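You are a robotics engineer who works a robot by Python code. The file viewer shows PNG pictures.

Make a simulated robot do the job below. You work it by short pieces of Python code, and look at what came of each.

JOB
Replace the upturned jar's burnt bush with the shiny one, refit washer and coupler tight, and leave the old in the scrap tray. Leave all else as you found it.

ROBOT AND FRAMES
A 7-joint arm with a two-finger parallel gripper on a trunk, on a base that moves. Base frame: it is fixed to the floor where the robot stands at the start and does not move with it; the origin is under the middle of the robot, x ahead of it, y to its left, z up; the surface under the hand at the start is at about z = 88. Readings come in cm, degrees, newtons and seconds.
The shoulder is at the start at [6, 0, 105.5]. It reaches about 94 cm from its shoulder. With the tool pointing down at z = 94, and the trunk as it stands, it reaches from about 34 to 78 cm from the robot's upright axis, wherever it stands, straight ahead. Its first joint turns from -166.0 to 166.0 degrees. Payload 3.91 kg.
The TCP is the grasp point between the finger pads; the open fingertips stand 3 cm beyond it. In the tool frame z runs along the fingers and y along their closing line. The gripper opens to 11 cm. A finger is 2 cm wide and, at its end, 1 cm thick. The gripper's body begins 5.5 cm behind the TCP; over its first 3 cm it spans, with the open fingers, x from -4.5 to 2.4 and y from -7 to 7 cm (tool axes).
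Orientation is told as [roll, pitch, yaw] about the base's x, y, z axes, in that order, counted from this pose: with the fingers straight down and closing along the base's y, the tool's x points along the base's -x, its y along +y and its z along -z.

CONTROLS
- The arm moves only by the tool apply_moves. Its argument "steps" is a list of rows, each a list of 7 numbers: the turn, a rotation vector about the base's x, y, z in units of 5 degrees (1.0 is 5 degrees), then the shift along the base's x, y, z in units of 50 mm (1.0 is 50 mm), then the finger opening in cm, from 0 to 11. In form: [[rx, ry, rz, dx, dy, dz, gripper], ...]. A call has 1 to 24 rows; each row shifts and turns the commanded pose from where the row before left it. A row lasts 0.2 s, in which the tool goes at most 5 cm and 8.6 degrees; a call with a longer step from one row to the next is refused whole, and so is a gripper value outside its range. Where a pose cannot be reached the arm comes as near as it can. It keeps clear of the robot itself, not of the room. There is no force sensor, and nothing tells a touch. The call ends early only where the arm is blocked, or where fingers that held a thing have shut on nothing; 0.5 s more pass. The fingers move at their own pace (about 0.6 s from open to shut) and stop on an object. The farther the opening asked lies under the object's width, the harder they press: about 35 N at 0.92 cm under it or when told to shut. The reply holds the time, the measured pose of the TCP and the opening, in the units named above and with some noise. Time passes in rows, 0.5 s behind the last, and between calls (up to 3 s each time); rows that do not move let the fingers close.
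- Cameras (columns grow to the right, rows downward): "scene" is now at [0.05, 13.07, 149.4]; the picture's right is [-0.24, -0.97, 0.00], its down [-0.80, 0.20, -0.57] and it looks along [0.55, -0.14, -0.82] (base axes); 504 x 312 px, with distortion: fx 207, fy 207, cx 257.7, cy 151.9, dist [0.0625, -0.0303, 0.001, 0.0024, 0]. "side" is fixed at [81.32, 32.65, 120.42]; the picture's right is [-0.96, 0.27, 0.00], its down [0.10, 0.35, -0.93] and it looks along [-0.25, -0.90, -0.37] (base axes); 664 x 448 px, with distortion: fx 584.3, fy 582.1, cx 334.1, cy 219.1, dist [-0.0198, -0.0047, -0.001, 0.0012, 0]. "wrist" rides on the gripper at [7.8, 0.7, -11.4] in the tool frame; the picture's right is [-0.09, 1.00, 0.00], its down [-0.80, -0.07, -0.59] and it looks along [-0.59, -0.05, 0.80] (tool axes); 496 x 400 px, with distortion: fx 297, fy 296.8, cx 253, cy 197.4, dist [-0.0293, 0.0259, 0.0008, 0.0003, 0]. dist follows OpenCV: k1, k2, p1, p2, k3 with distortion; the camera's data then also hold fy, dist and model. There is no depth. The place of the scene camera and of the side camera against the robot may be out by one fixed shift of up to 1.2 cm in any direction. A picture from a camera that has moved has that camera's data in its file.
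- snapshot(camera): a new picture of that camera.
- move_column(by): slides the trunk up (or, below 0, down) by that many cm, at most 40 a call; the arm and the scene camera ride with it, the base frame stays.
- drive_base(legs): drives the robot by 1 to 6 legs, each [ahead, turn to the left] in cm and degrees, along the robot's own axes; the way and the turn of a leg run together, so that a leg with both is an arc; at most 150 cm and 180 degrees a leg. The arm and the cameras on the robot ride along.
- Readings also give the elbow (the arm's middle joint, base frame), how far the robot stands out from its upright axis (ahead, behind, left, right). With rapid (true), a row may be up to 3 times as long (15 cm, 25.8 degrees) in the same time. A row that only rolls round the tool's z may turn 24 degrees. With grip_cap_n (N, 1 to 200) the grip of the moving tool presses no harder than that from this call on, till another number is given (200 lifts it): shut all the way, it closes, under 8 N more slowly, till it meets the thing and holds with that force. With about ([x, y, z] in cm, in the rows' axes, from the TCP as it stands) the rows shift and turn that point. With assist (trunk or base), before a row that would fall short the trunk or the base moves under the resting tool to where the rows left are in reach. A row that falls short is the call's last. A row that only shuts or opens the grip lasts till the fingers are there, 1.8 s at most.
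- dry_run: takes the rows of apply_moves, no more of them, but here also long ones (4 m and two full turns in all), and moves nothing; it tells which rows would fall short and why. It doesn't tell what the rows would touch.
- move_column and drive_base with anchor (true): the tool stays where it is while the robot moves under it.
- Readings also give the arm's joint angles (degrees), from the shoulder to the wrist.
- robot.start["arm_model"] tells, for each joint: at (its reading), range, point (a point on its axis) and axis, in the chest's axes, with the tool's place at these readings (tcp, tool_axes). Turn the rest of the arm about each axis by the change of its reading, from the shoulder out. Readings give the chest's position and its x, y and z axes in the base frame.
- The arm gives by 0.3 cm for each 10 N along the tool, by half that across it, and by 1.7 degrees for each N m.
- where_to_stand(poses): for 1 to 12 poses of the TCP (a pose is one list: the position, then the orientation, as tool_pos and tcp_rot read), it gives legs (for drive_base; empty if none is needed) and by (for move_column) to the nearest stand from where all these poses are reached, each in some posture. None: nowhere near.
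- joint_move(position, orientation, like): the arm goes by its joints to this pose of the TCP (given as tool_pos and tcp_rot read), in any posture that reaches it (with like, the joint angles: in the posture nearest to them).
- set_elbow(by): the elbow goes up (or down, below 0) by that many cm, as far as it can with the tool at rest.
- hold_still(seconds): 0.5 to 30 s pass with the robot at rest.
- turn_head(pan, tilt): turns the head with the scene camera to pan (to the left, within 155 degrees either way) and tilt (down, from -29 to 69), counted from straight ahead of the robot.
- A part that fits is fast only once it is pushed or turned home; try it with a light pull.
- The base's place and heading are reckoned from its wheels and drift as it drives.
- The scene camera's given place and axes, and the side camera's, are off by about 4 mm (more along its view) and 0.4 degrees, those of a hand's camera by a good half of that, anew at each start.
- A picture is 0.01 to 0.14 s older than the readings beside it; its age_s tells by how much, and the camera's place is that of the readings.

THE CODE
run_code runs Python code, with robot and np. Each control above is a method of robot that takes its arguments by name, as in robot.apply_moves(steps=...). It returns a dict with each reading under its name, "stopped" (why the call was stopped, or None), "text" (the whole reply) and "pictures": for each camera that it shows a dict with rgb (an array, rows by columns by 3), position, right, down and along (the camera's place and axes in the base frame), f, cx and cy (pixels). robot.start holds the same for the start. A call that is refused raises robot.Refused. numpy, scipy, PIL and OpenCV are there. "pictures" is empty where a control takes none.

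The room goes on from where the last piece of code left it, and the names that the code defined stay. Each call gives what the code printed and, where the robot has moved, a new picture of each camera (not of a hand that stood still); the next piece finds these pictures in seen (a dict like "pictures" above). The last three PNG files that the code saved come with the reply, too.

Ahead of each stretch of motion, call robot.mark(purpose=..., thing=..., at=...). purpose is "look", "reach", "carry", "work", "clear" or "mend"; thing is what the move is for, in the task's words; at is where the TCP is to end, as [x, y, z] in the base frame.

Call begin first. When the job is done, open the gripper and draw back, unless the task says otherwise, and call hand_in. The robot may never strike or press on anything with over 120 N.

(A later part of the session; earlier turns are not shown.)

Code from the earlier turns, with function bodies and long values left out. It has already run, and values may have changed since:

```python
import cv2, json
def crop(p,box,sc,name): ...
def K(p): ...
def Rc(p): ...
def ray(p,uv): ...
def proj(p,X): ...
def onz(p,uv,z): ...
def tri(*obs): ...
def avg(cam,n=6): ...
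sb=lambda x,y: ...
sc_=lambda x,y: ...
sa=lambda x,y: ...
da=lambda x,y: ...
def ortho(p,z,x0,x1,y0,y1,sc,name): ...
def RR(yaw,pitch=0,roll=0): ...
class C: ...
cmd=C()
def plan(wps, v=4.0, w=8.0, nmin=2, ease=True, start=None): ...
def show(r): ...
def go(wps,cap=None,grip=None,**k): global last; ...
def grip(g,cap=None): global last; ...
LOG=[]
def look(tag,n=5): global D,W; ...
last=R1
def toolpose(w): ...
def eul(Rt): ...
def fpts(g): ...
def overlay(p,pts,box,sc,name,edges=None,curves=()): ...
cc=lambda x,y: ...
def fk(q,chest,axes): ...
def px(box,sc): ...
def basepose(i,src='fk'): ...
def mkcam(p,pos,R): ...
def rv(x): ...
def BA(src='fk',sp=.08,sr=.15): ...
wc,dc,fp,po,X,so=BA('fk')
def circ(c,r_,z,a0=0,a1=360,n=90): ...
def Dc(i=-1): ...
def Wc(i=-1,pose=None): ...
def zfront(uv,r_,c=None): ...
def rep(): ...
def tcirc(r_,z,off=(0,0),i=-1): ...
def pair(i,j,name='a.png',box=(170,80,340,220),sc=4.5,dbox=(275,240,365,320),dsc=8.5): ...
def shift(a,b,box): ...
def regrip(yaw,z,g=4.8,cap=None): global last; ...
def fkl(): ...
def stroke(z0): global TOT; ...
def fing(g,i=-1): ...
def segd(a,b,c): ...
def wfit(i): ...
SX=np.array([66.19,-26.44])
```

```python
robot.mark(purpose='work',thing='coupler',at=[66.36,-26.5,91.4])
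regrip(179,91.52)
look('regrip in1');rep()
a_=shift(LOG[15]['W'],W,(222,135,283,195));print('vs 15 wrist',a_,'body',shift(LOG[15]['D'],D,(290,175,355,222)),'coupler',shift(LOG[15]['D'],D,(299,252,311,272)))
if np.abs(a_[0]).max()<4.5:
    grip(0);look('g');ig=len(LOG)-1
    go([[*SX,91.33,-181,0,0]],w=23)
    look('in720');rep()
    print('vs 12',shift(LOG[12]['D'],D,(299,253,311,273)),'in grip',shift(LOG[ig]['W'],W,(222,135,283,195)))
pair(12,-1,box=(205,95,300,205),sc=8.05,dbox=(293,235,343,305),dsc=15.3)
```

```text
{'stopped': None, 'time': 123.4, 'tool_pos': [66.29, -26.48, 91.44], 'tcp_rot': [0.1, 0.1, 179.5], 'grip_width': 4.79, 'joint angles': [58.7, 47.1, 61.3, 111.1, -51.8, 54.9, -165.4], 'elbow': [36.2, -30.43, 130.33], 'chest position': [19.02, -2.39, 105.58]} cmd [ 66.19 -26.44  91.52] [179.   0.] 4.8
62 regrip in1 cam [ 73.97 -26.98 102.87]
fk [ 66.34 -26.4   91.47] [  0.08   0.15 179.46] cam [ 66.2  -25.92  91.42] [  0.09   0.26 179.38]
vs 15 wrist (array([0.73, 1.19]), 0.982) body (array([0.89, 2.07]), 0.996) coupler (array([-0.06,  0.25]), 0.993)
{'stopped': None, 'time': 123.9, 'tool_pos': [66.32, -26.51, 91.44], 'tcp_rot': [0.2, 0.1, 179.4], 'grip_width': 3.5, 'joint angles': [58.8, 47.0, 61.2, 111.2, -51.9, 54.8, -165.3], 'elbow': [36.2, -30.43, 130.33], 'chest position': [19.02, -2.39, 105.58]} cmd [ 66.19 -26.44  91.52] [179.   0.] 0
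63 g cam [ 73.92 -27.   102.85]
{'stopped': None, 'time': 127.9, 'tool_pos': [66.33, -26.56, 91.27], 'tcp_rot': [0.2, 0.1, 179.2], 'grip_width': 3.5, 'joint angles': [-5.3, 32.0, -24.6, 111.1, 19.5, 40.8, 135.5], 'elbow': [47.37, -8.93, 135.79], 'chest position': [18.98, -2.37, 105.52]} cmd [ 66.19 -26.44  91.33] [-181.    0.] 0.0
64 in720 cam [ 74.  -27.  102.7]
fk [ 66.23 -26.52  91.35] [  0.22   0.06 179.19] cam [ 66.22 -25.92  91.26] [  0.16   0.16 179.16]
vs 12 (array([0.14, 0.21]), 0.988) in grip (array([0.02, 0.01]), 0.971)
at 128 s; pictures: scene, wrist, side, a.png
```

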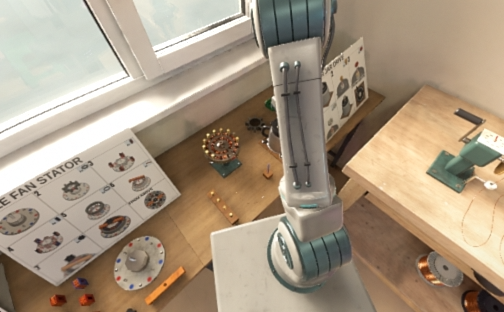

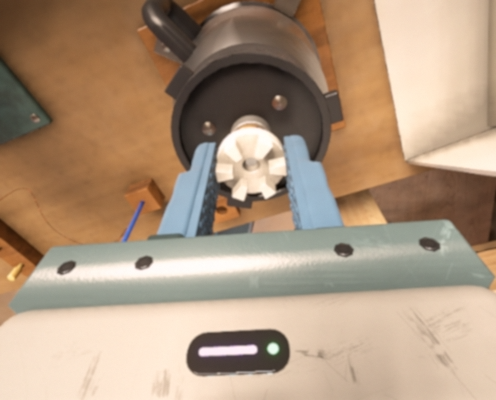

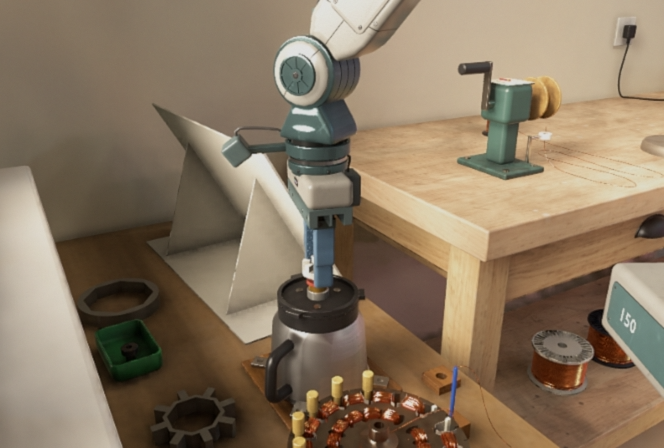

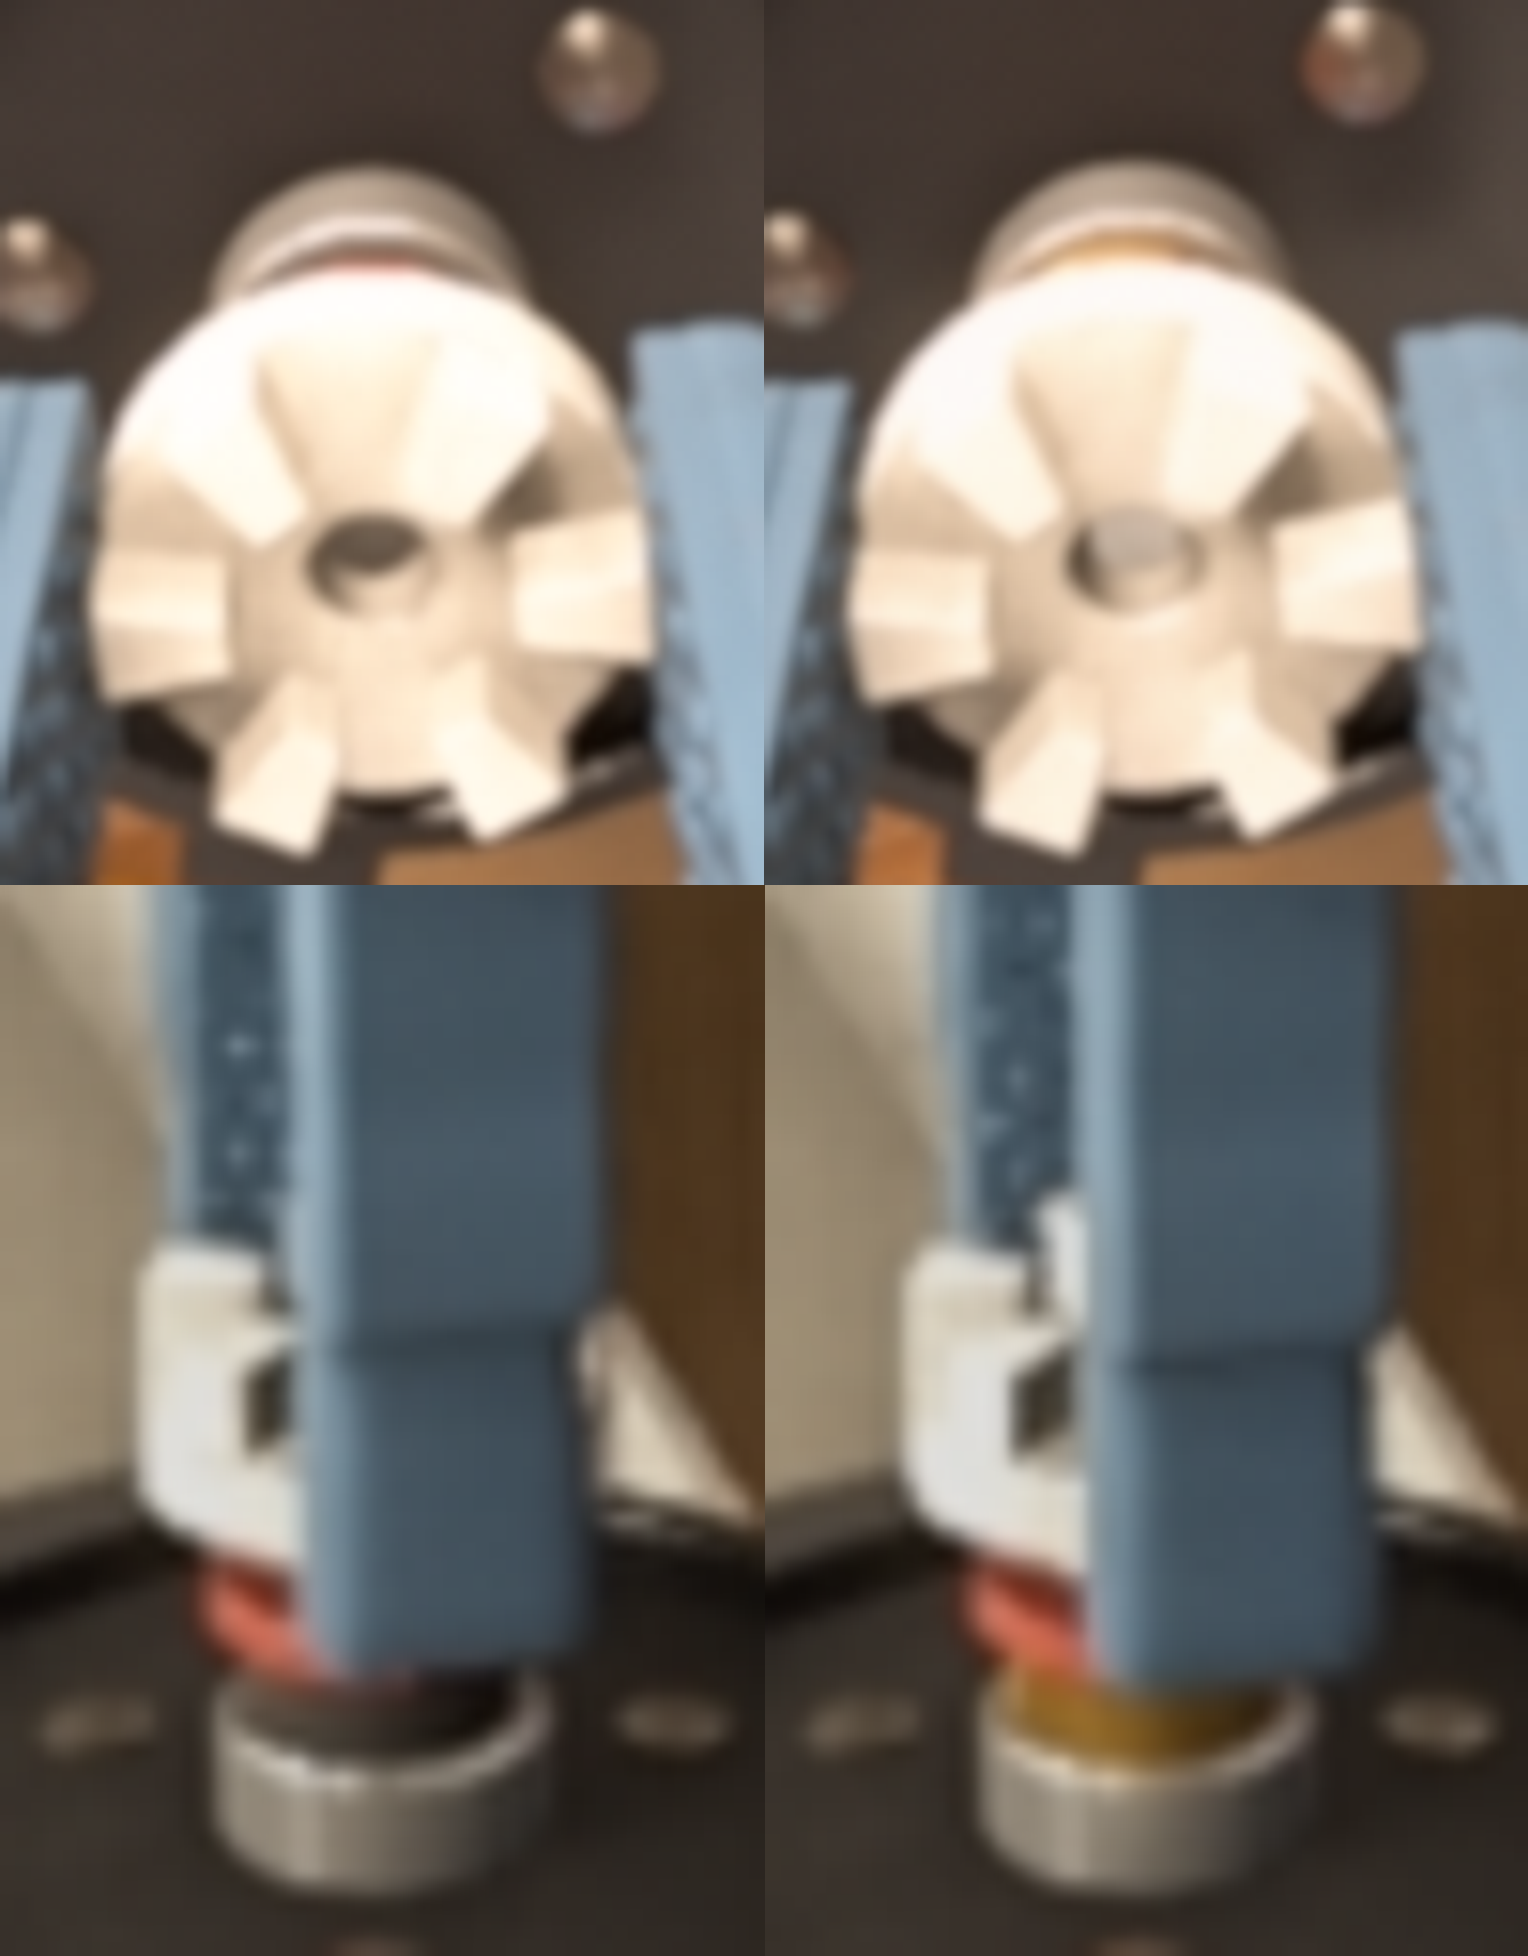

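```python
SX=np.array([66.25,-26.44])
def regrip2(yaw,z,g=4.8):
    global last
    rows=[[0,0,0,0,0,0,g]]*2
    r2,Q=plan([[*SX,z,yaw,0,g]],w=23.5,start=np.r_[cmd.p,cmd.e,g])
    last=robot.apply_moves(steps=rows+r2);cmd.p=Q[-1,:3].copy();cmd.e=Q[-1,3:5].copy();cmd.g=g;show(last)
    if last['stopped']: raise RuntimeError(last['text'])
robot.mark(purpose='work',thing='coupler',at=[66.36,-26.5,91.3])
regrip2(179,91.42)
look('regrip in2');rep()
a_=shift(LOG[15]['W'],W,(222,135,283,195));print('vs 15 wrist',a_,'coupler',shift(LOG[12]['D'],D,(299,253,311,273)))
if np.abs(a_[0]).max()<4.5:
    grip(0);look('g');ig=len(LOG)-1
    go([[*SX,91.24,-181,0,0]],w=23)
    look('in1080');rep()
    print('vs 8',shift(LOG[8]['D'],D,(299,254,311,274)),'vs 9',shift(LOG[9]['D'],D,(299,254,311,274)),'in grip',shift(LOG[ig]['W'],W,(222,135,283,195)))
pair(9,-1,box=(205,95,300,205),sc=8.05,dbox=(293,235,343,305),dsc=15.3)
```

```text
{'stopped': None, 'time': 132.5, 'tool_pos': [66.19, -26.44, 91.44], 'tcp_rot': [-0.1, 0.2, 179.1], 'grip_width': 4.8, 'joint angles': [59.2, 47.0, 61.5, 111.2, -51.6, 54.8, -165.5], 'elbow': [36.21, -30.8, 130.05], 'chest position': [18.99, -2.38, 105.53]} cmd [ 66.25 -26.44  91.42] [179.   0.] 4.8
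65 regrip in2 cam [ 73.95 -27.02 103.03]
fk [ 66.17 -26.55  91.54] [ -0.06   0.3  179.15] cam [ 66.22 -25.89  91.57] [ -0.09   0.41 179.15]
vs 15 wrist (array([ 0.41, -1.76]), 0.975) coupler (array([0.12, 0.19]), 0.992)
{'stopped': None, 'time': 133.6, 'tool_pos': [66.2, -26.47, 91.43], 'tcp_rot': [0.0, 0.1, 179.1], 'grip_width': 3.45, 'joint angles': [59.0, 47.0, 61.4, 111.1, -51.6, 55.0, -165.5], 'elbow': [36.04, -30.81, 130.14], 'chest position': [18.97, -2.39, 105.53]} cmd [ 66.25 -26.44  91.42] [179.   0.] 0
66 g cam [ 73.9  -27.1  102.93]
{'stopped': None, 'time': 137.6, 'tool_pos': [66.24, -26.51, 91.32], 'tcp_rot': [0.1, -0.2, 179.0], 'grip_width': 3.45, 'joint angles': [-5.0, 32.0, -24.3, 110.9, 19.2, 41.2, 136.0], 'elbow': [47.29, -9.05, 135.86], 'chest position': [18.96, -2.38, 105.54]} cmd [ 66.25 -26.44  91.24] [-181.    0.] 0.0
67 in1080 cam [ 74.08 -27.18 102.77]
fk [ 66.19 -26.55  91.43] [  0.01  -0.15 178.9 ] cam [ 66.26 -26.03  91.37] [ -0.08  -0.06 178.98]
vs 8 (array([0.23, 0.17]), 0.986) vs 9 (array([0.17, 0.06]), 0.96) in grip (array([ 0.04, -0.01]), 0.964)
at 138 s; pictures: scene, wrist, side, a.png
```

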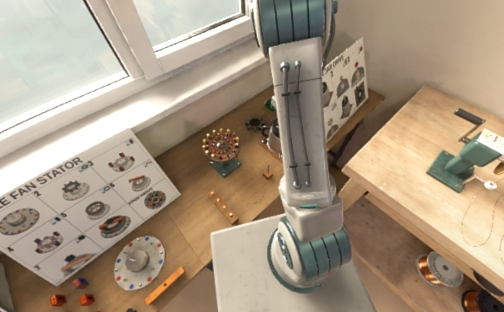

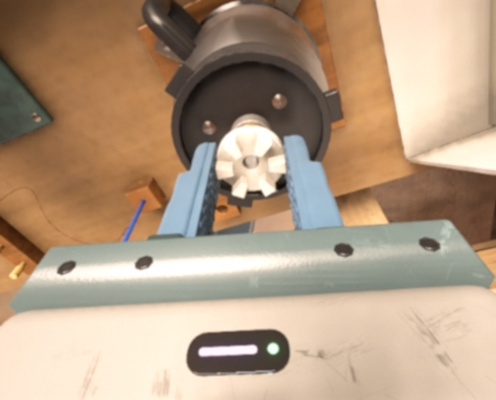

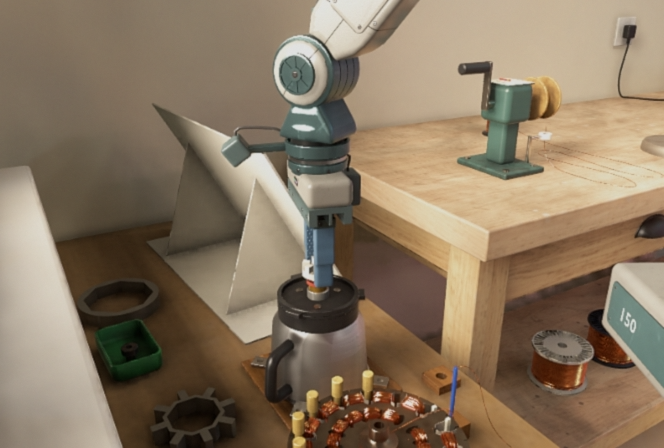

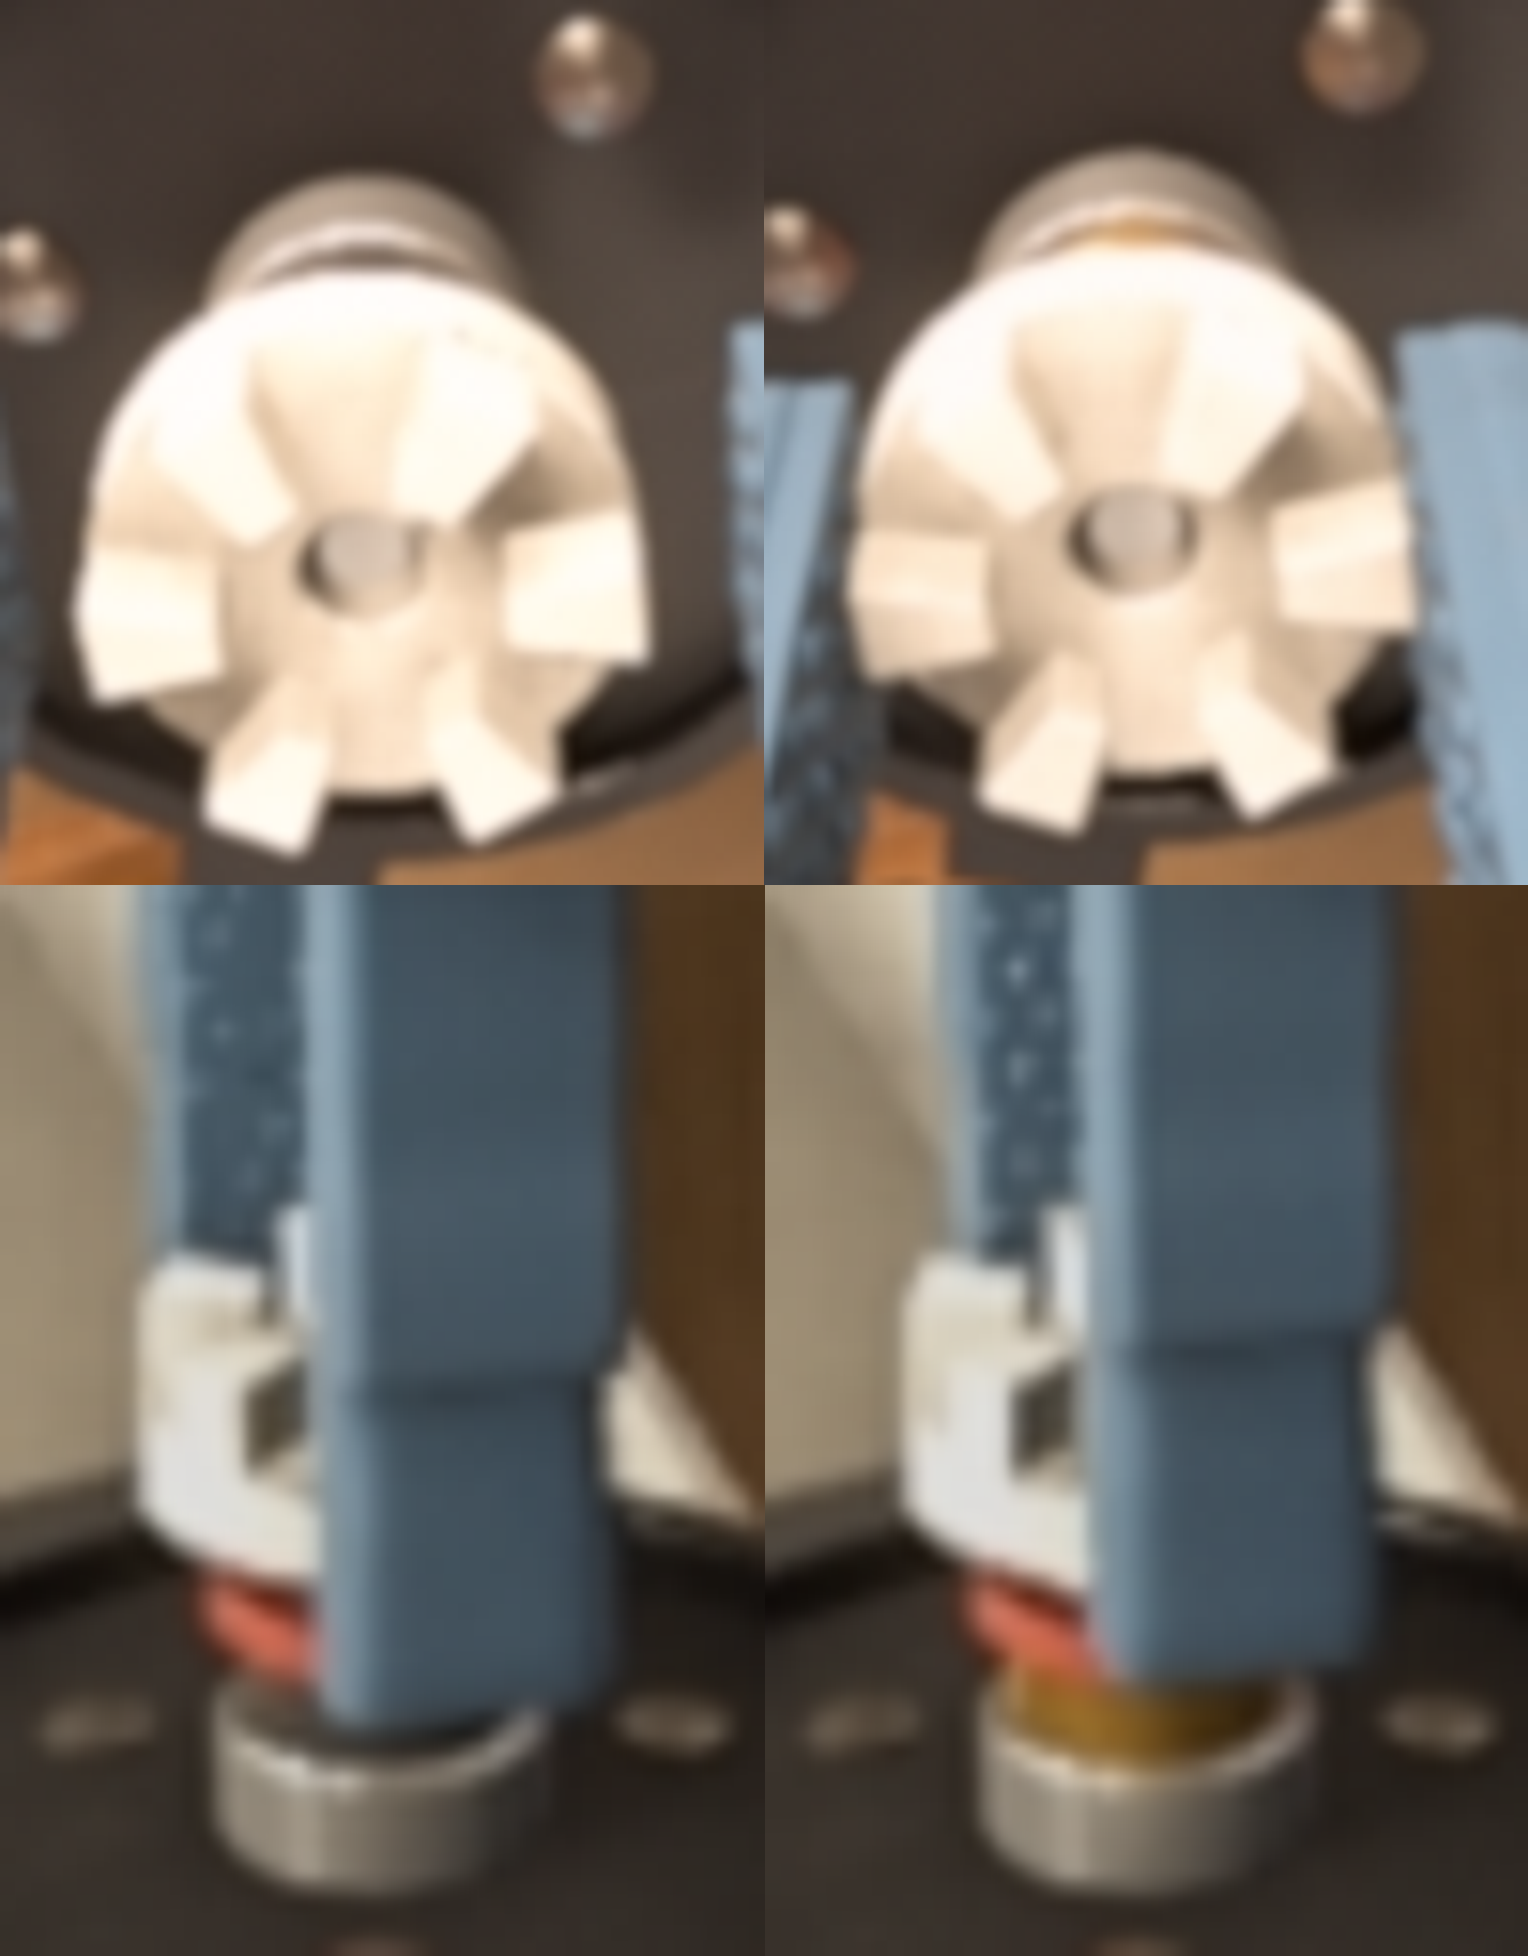

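```python
def teeth(i,z=1.3):
    xs=np.linspace(-1.9,1.9,153);Y,X_=np.meshgrid(xs,xs)
    uv=proj(wc,np.c_[X_.ravel(),Y.ravel(),np.full(X_.size,z)]).reshape(X_.shape+(2,)).astype(np.float32)
    return cv2.remap(LOG[i]['W']['rgb'],uv[...,0],uv[...,1],cv2.INTER_CUBIC)
SX=np.array([66.32,-26.44])
robot.mark(purpose='work',thing='coupler',at=[66.36,-26.5,91.15])
regrip2(179,91.28)
look('regrip in3');rep()
a_=shift(LOG[15]['W'],W,(222,135,283,195));print('vs 15 wrist',a_)
assert np.abs(a_[0]).max()<4.5
grip(0);look('g');ig=len(LOG)-1
go([[*SX,91.15,-61,0,0]],w=23)
look('in1320');rep()
pair(ig,-1,box=(205,95,300,205),sc=8.05,dbox=(293,235,343,305),dsc=15.3)
```

```text
{'stopped': None, 'time': 142.0, 'tool_pos': [66.31, -26.46, 91.3], 'tcp_rot': [0.2, 0.0, 179.3], 'grip_width': 4.78, 'joint angles': [58.8, 47.3, 61.3, 111.1, -52.1, 55.1, -165.2], 'elbow': [36.47, -30.7, 130.09], 'chest position': [18.97, -2.4, 105.53]} cmd [ 66.32 -26.44  91.28] [179.   0.] 4.8
68 regrip in3 cam [ 73.99 -27.09 102.75]
fk [ 66.19 -26.54  91.32] [  0.19  -0.04 179.34] cam [ 66.19 -26.04  91.32] [  0.21   0.11 179.34]
vs 15 wrist (array([-0.94, -1.14]), 0.972)
{'stopped': None, 'time': 142.6, 'tool_pos': [66.34, -26.43, 91.29], 'tcp_rot': [0.1, 0.0, 179.3], 'grip_width': 3.45, 'joint angles': [58.8, 47.4, 61.3, 111.0, -52.0, 55.1, -165.2], 'elbow': [36.47, -30.7, 130.09], 'chest position': [18.98, -2.39, 105.53]} cmd [ 66.32 -26.44  91.28] [179.   0.] 0
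69 g cam [ 74.03 -27.   102.67]
{'stopped': None, 'time': 145.4, 'tool_pos': [66.46, -26.56, 91.15], 'tcp_rot': [0.0, -0.3, -61.1], 'grip_width': 3.45, 'joint angles': [17.6, 30.1, 4.4, 110.9, -3.8, 38.9, 35.8], 'elbow': [43.86, -15.28, 136.33], 'chest position': [19.0, -2.41, 105.52]} cmd [ 66.32 -26.44  91.15] [-61.   0.] 0.0
70 in1320 cam [ 63.32 -19.15 102.62]
fk [ 66.39 -26.59  91.22] [ -0.04  -0.27 -61.1 ] cam [ 66.26 -26.53  91.25] [ -0.04  -0.26 -61.04]
at 145 s; pictures: scene, wrist, side, a.png
```

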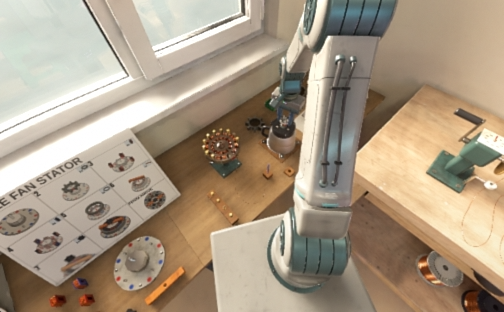

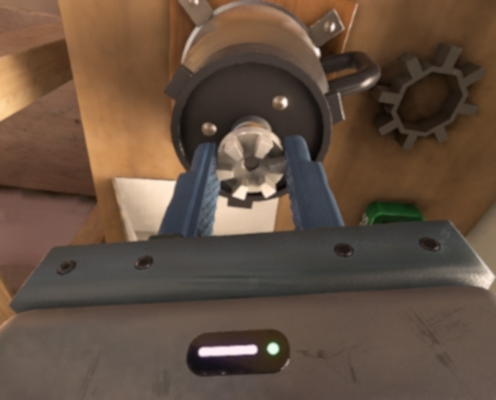

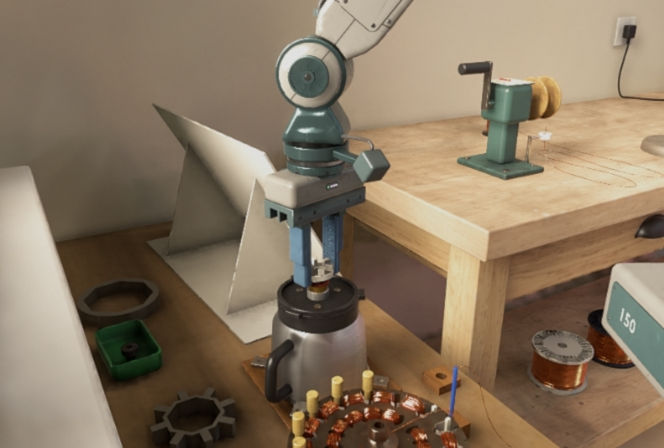

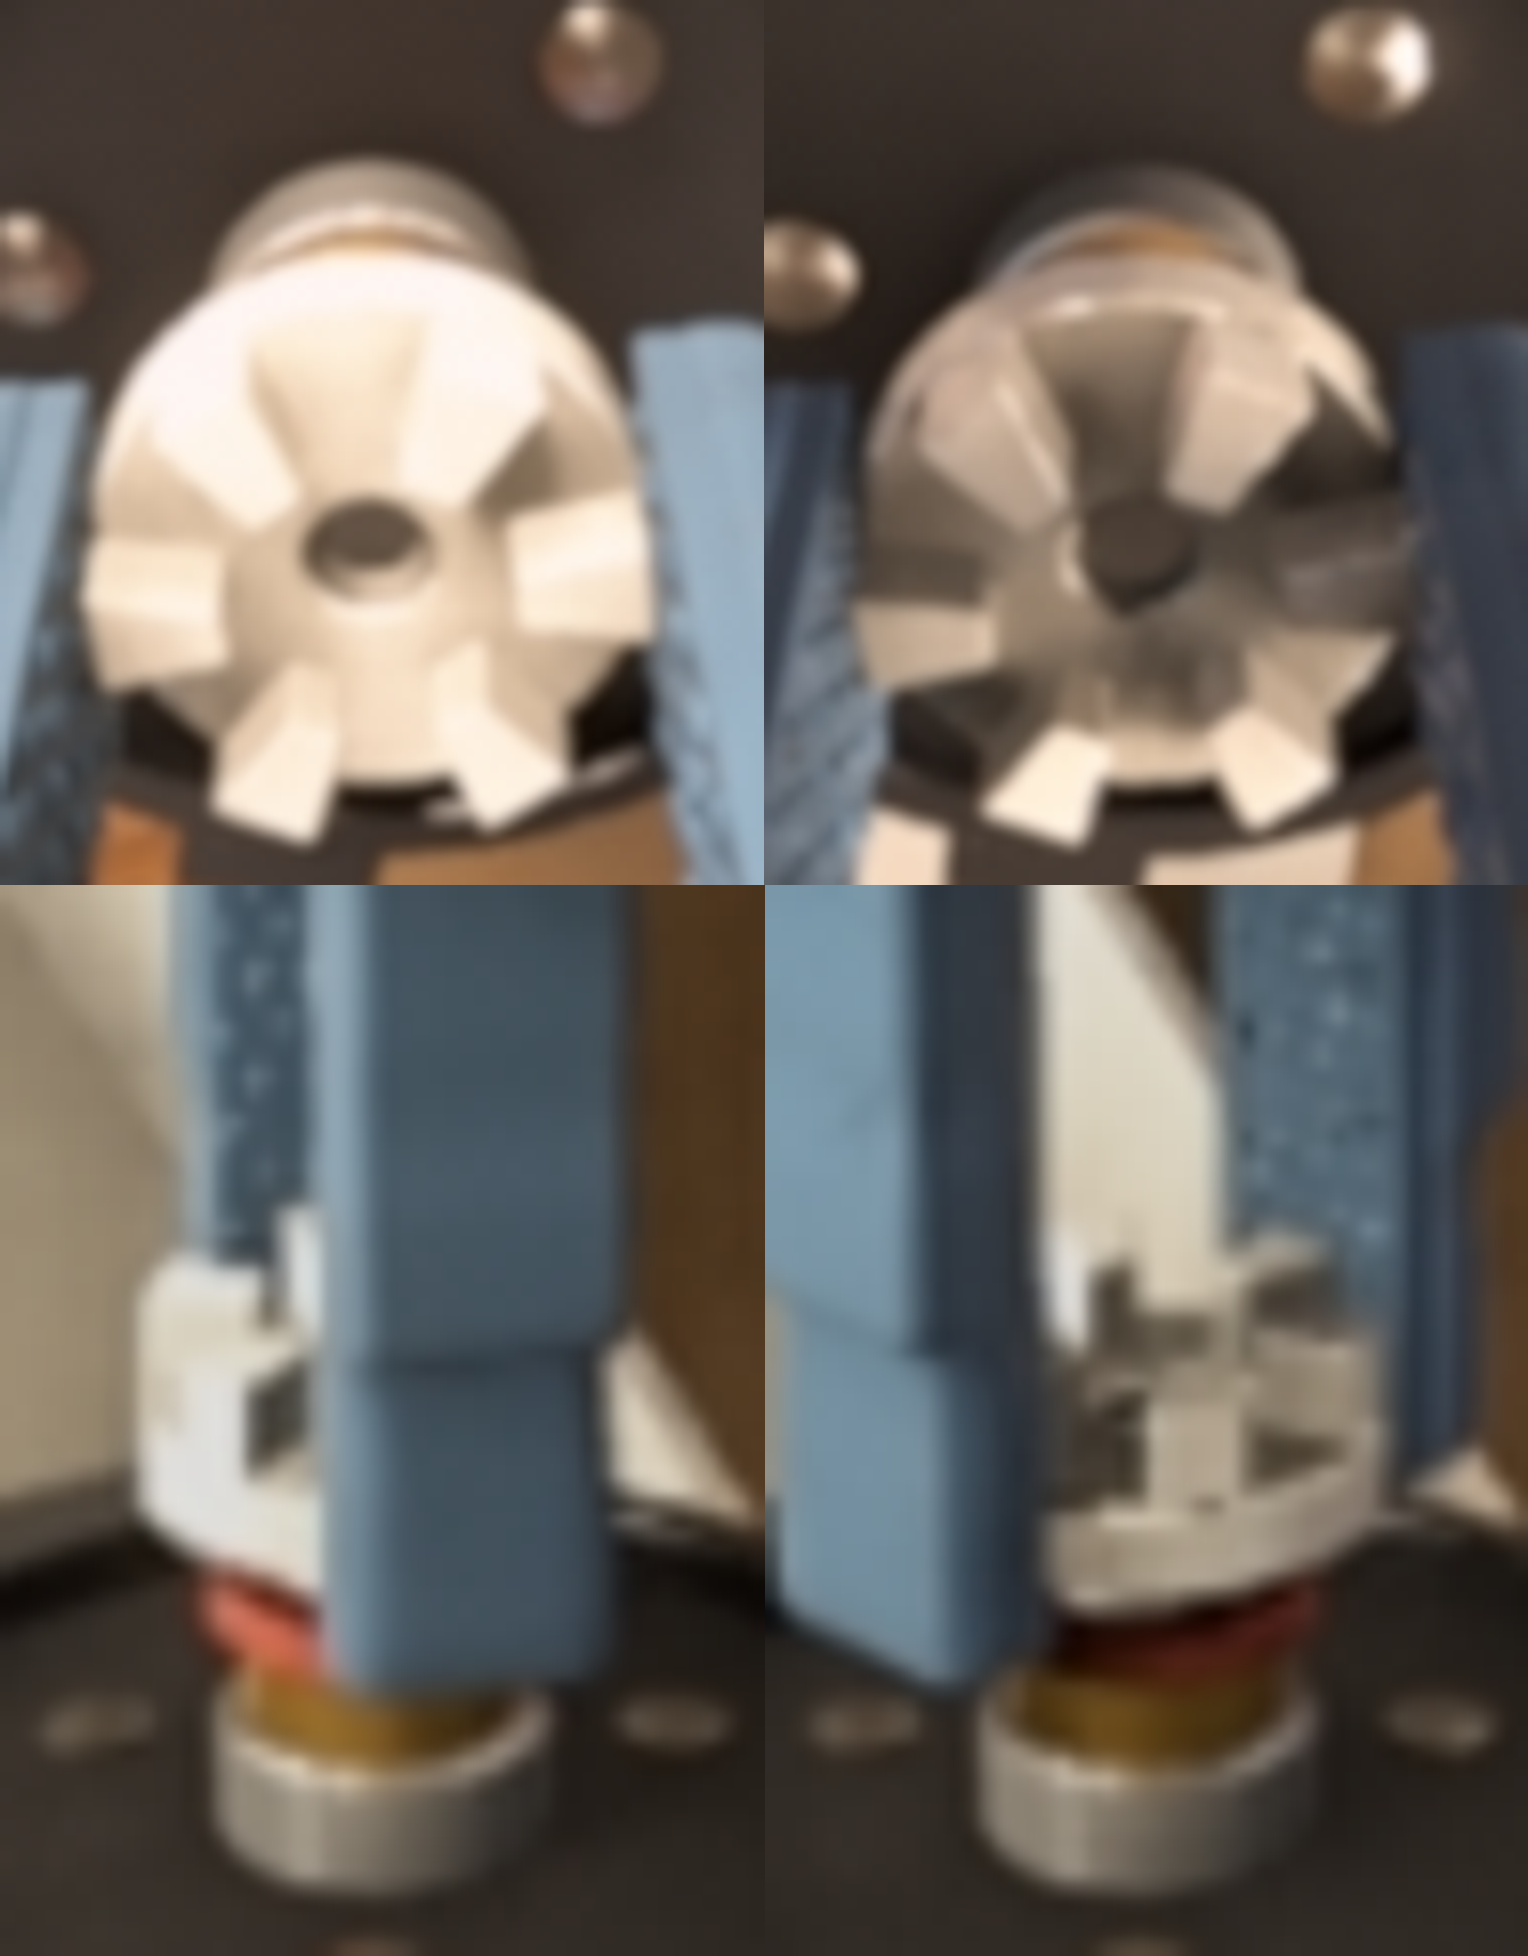

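```python
go([[*SX,91.12,-121,0,0]],w=15)
look('in1380');rep()
print('vs 6',shift(LOG[6]['D'],D,(305,260,328,281)))
pair(6,-1,box=(205,95,300,205),sc=8.05,dbox=(293,235,343,305),dsc=15.3)
```

```text
{'stopped': None, 'time': 147.0, 'tool_pos': [66.24, -26.47, 91.19], 'tcp_rot': [-0.1, -0.2, -121.5], 'grip_width': 3.45, 'joint angles': [6.5, 30.4, -9.5, 110.9, 7.2, 39.2, 86.6], 'elbow': [45.92, -12.03, 136.54], 'chest position': [18.99, -2.42, 105.54]} cmd [ 66.32 -26.44  91.12] [-121.    0.] 0.0
71 in1380 cam [ 70.99 -20.   102.52]
fk [ 66.32 -26.59  91.21] [   0.06   -0.24 -121.34] cam [ 66.02 -26.2   91.15] [  -0.02   -0.29 -121.47]
vs 6 (array([ 0.29, -0.12]), 0.962)
at 147 s; pictures: scene, wrist, side, a.png
```

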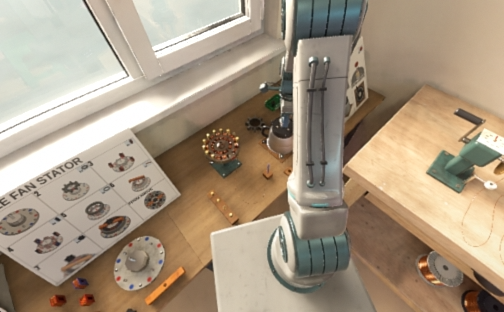

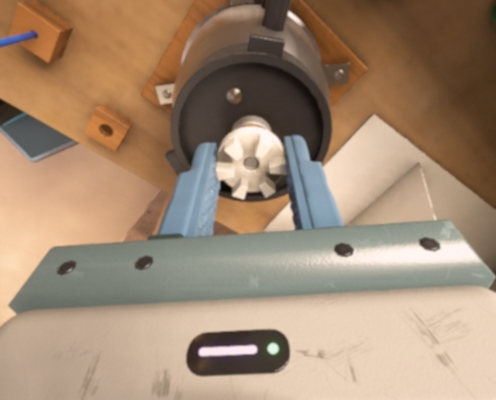

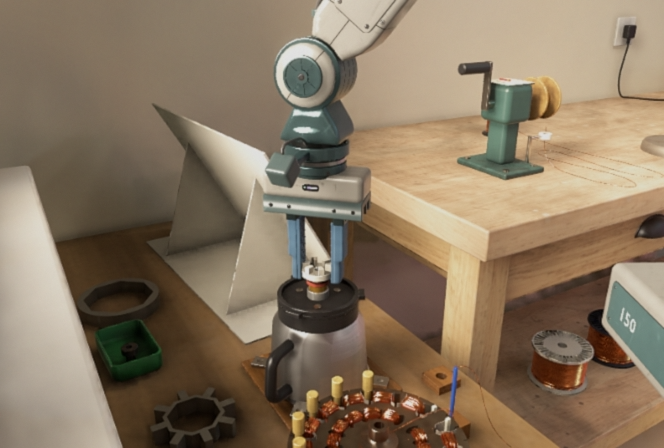

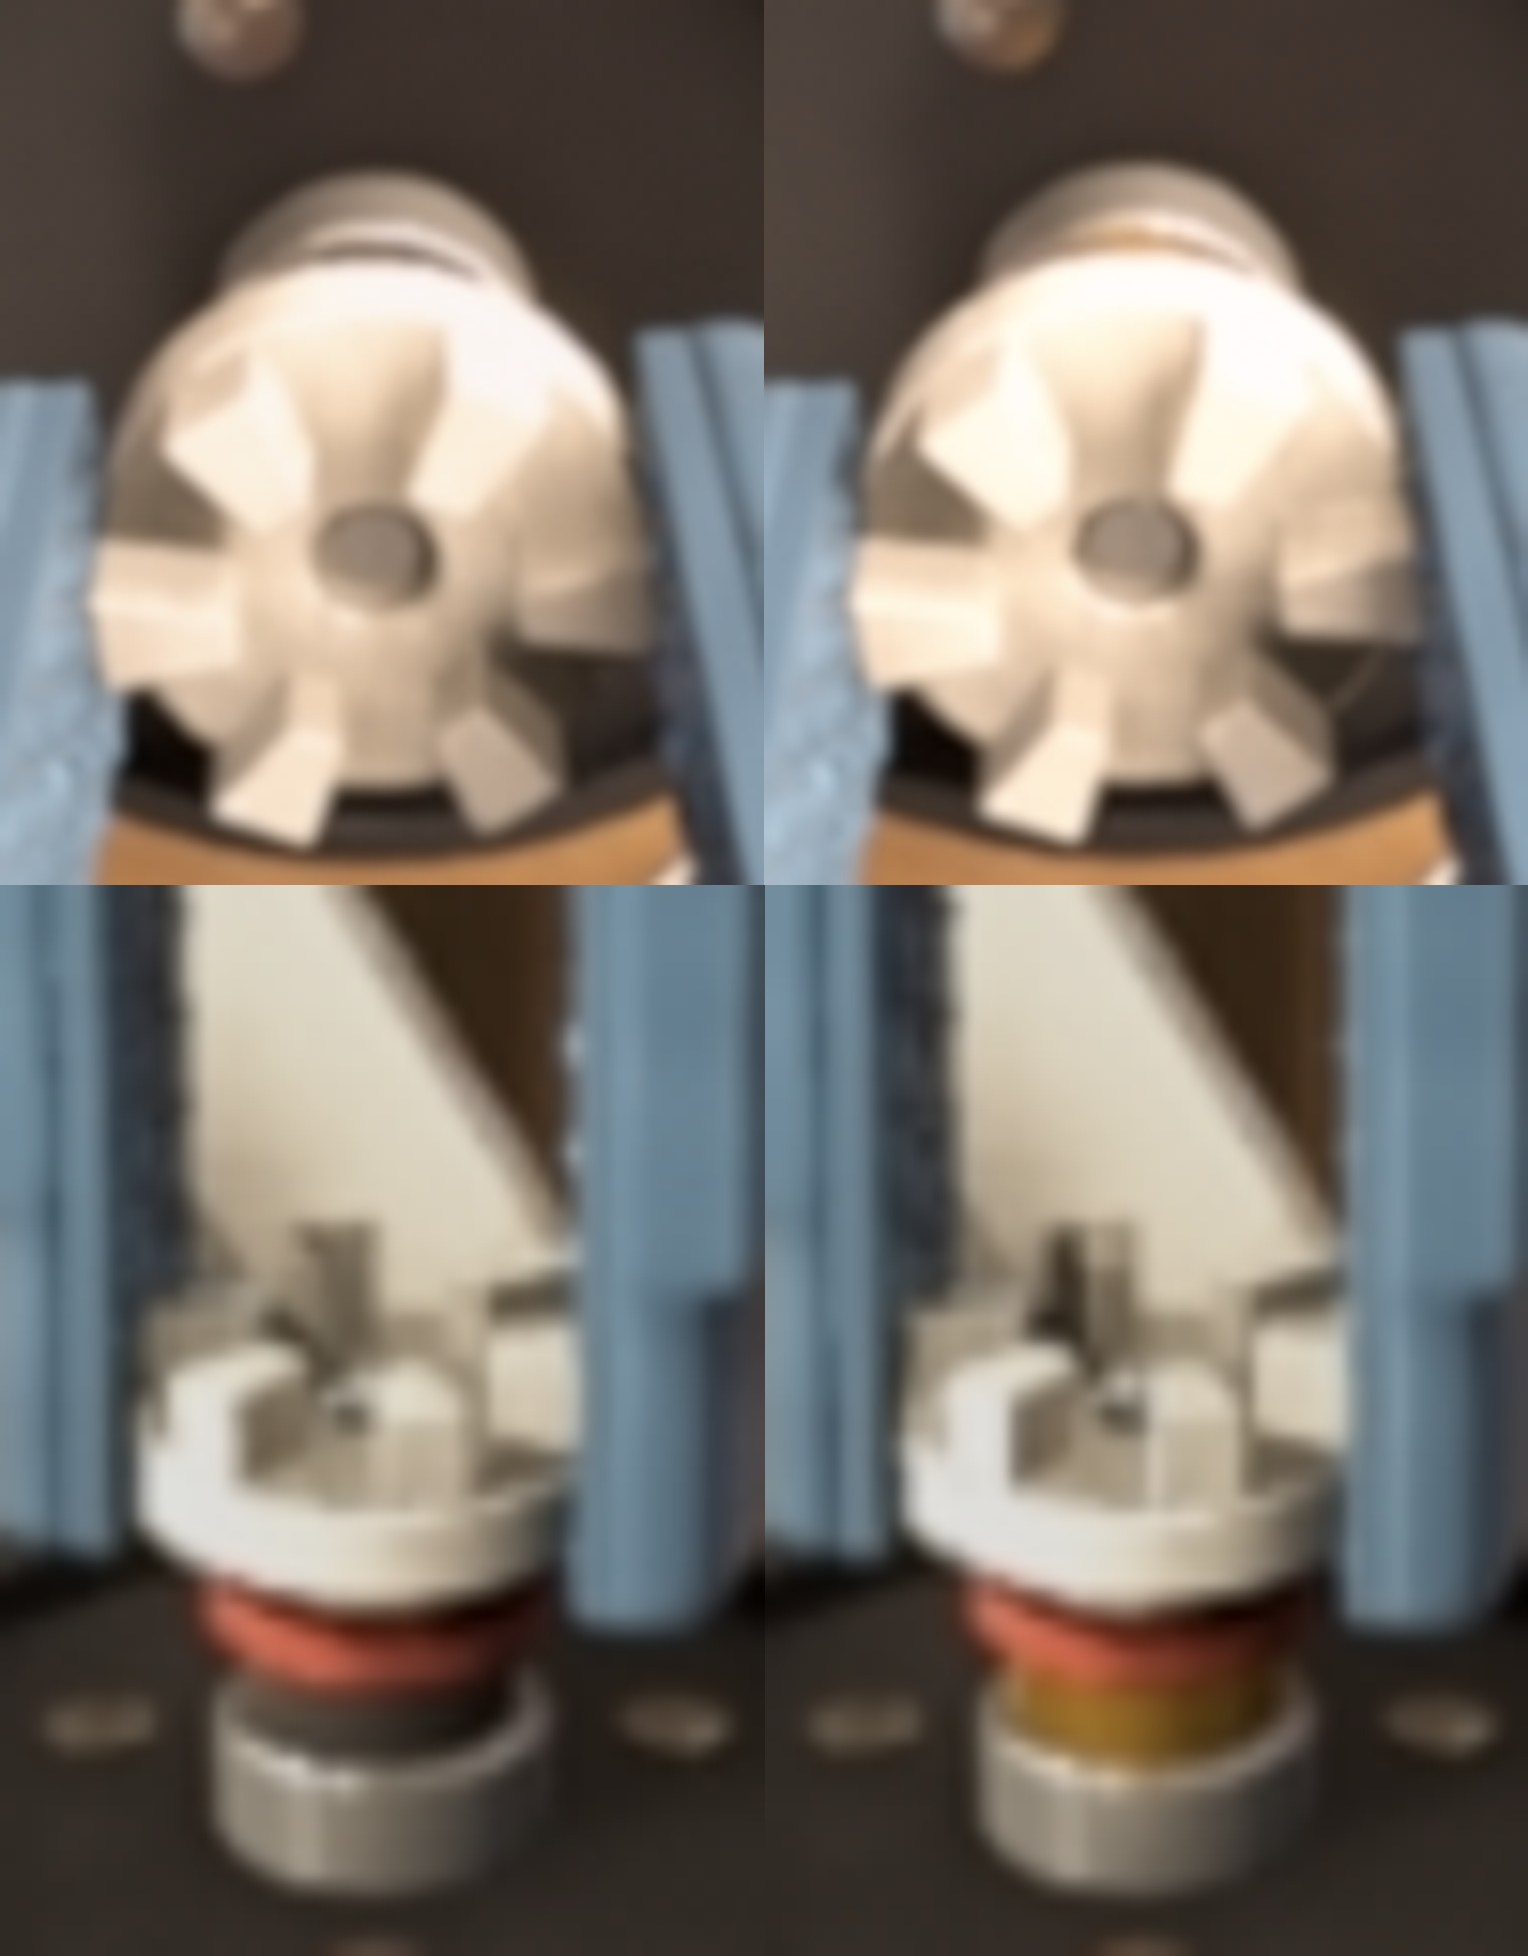

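```python
def gripang(i,j):
    f=lambda k:(lambda g:np.hypot(cv2.Sobel(g,5,1,0,ksize=5),cv2.Sobel(g,5,0,1,ksize=5)))(cv2.GaussianBlur(np.log(cv2.cvtColor(teeth(k),cv2.COLOR_RGB2GRAY).astype(np.float32)+20),(0,0),1.5))
    a,b=np.sqrt(f(i)),np.sqrt(f(j));yy,xx=np.mgrid[:153,:153];rr_=np.hypot(xx-76,yy-76)/40;m=(rr_>.9)&(rr_<1.6)
    an=np.arange(-29,29.1,.5);sc=[np.corrcoef(cv2.warpAffine(a,cv2.getRotationMatrix2D((76,76),t,1),(153,153))[m],b[m])[0,1] for t in an]
    return an[np.argmax(sc)],round(max(sc),2)
print(gripang(69,70),gripang(70,71),gripang(69,71))
for yaw in (-161,-181,-201,-221):
    go([[*SX,91.1,yaw,0,0]],w=10)
    look('tight%d'%yaw);rep()
    an=gripang(71,-1);lag=(eul(basepose(-1)[1])[2]-yaw+180)%360-180;print('slip',an,'lag',lag)
    if abs(an[0])>=2 or lag>1.0: break
pair(5,-1,box=(205,95,300,205),sc=8.05,dbox=(293,235,343,305),dsc=15.3)
```

```text
(np.float64(-0.5), np.float64(0.73)) (np.float64(0.5), np.float64(0.57)) (np.float64(0.0), np.float64(0.66))
{'stopped': None, 'time': 148.6, 'tool_pos': [66.19, -26.42, 91.18], 'tcp_rot': [-0.1, 0.0, -161.3], 'grip_width': 3.45, 'joint angles': [-1.5, 31.5, -19.8, 111.0, 15.8, 40.1, 119.0], 'elbow': [46.74, -10.14, 135.96], 'chest position': [18.97, -2.41, 105.54]} cmd [ 66.32 -26.44  91.1 ] [-161.    0.] 0.0
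72 tight-161 cam [ 73.83 -24.49 102.6 ]
fk [ 66.23 -26.6   91.18] [   0.06   -0.05 -161.22] cam [ 66.11 -26.05  91.18] [  -0.05    0.07 -161.21]
slip (np.float64(0.0), np.float64(0.81)) lag -0.2182620672476503
{'stopped': None, 'time': 149.8, 'tool_pos': [66.26, -26.52, 91.08], 'tcp_rot': [0.0, 0.0, 179.1], 'grip_width': 3.45, 'joint angles': [-5.7, 32.4, -25.0, 111.0, 20.0, 41.0, 135.3], 'elbow': [47.58, -8.76, 135.44], 'chest position': [19.0, -2.37, 105.6]} cmd [ 66.32 -26.44  91.1 ] [-181.    0.] 0.0
73 tight-181 cam [ 73.98 -27.04 102.63]
fk [ 66.27 -26.43  91.23] [  0.02  -0.18 179.07] cam [ 66.16 -25.92  91.22] [  0.03  -0.04 179.11]
slip (np.float64(0.0), np.float64(0.67)) lag 0.06753216798460926
{'stopped': None, 'time': 150.9, 'tool_pos': [66.26, -26.49, 91.08], 'tcp_rot': [0.0, -0.2, 159.8], 'grip_width': 3.45, 'joint angles': [-9.4, 33.5, -30.0, 110.9, 24.3, 42.1, 150.9], 'elbow': [48.15, -7.73, 134.98], 'chest position': [19.02, -2.33, 105.6]} cmd [ 66.32 -26.44  91.1 ] [-201.    0.] 0.0
74 tight-201 cam [ 73.25 -29.56 102.49]
fk [ 66.31 -26.41  91.25] [ -0.03  -0.18 159.82] cam [ 66.23 -25.92  91.09] [  0.04  -0.08 159.75]
slip (np.float64(0.0), np.float64(0.56)) lag 0.8156430562974037
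{'stopped': None, 'time': 152.0, 'tool_pos': [66.3, -26.5, 91.16], 'tcp_rot': [-0.1, -0.1, 139.8], 'grip_width': 3.44, 'joint angles': [-15.8, 35.9, -38.8, 110.9, 31.9, 44.4, 164.5], 'elbow': [49.65, -5.75, 134.39], 'chest position': [19.01, -2.35, 105.51]} cmd [ 66.32 -26.44  91.1 ] [-221.    0.] 0.0
75 tight-221 cam [ 71.7  -31.88 102.53]
fk [ 66.29 -26.51  91.26] [ -0.11  -0.08 139.79] cam [ 66.39 -26.05  91.11] [ -0.11   0.05 139.8 ]
slip (np.float64(-12.0), np.float64(0.55)) lag 0.7918071202511783
at 152 s; pictures: scene, wrist, side, a.png
```

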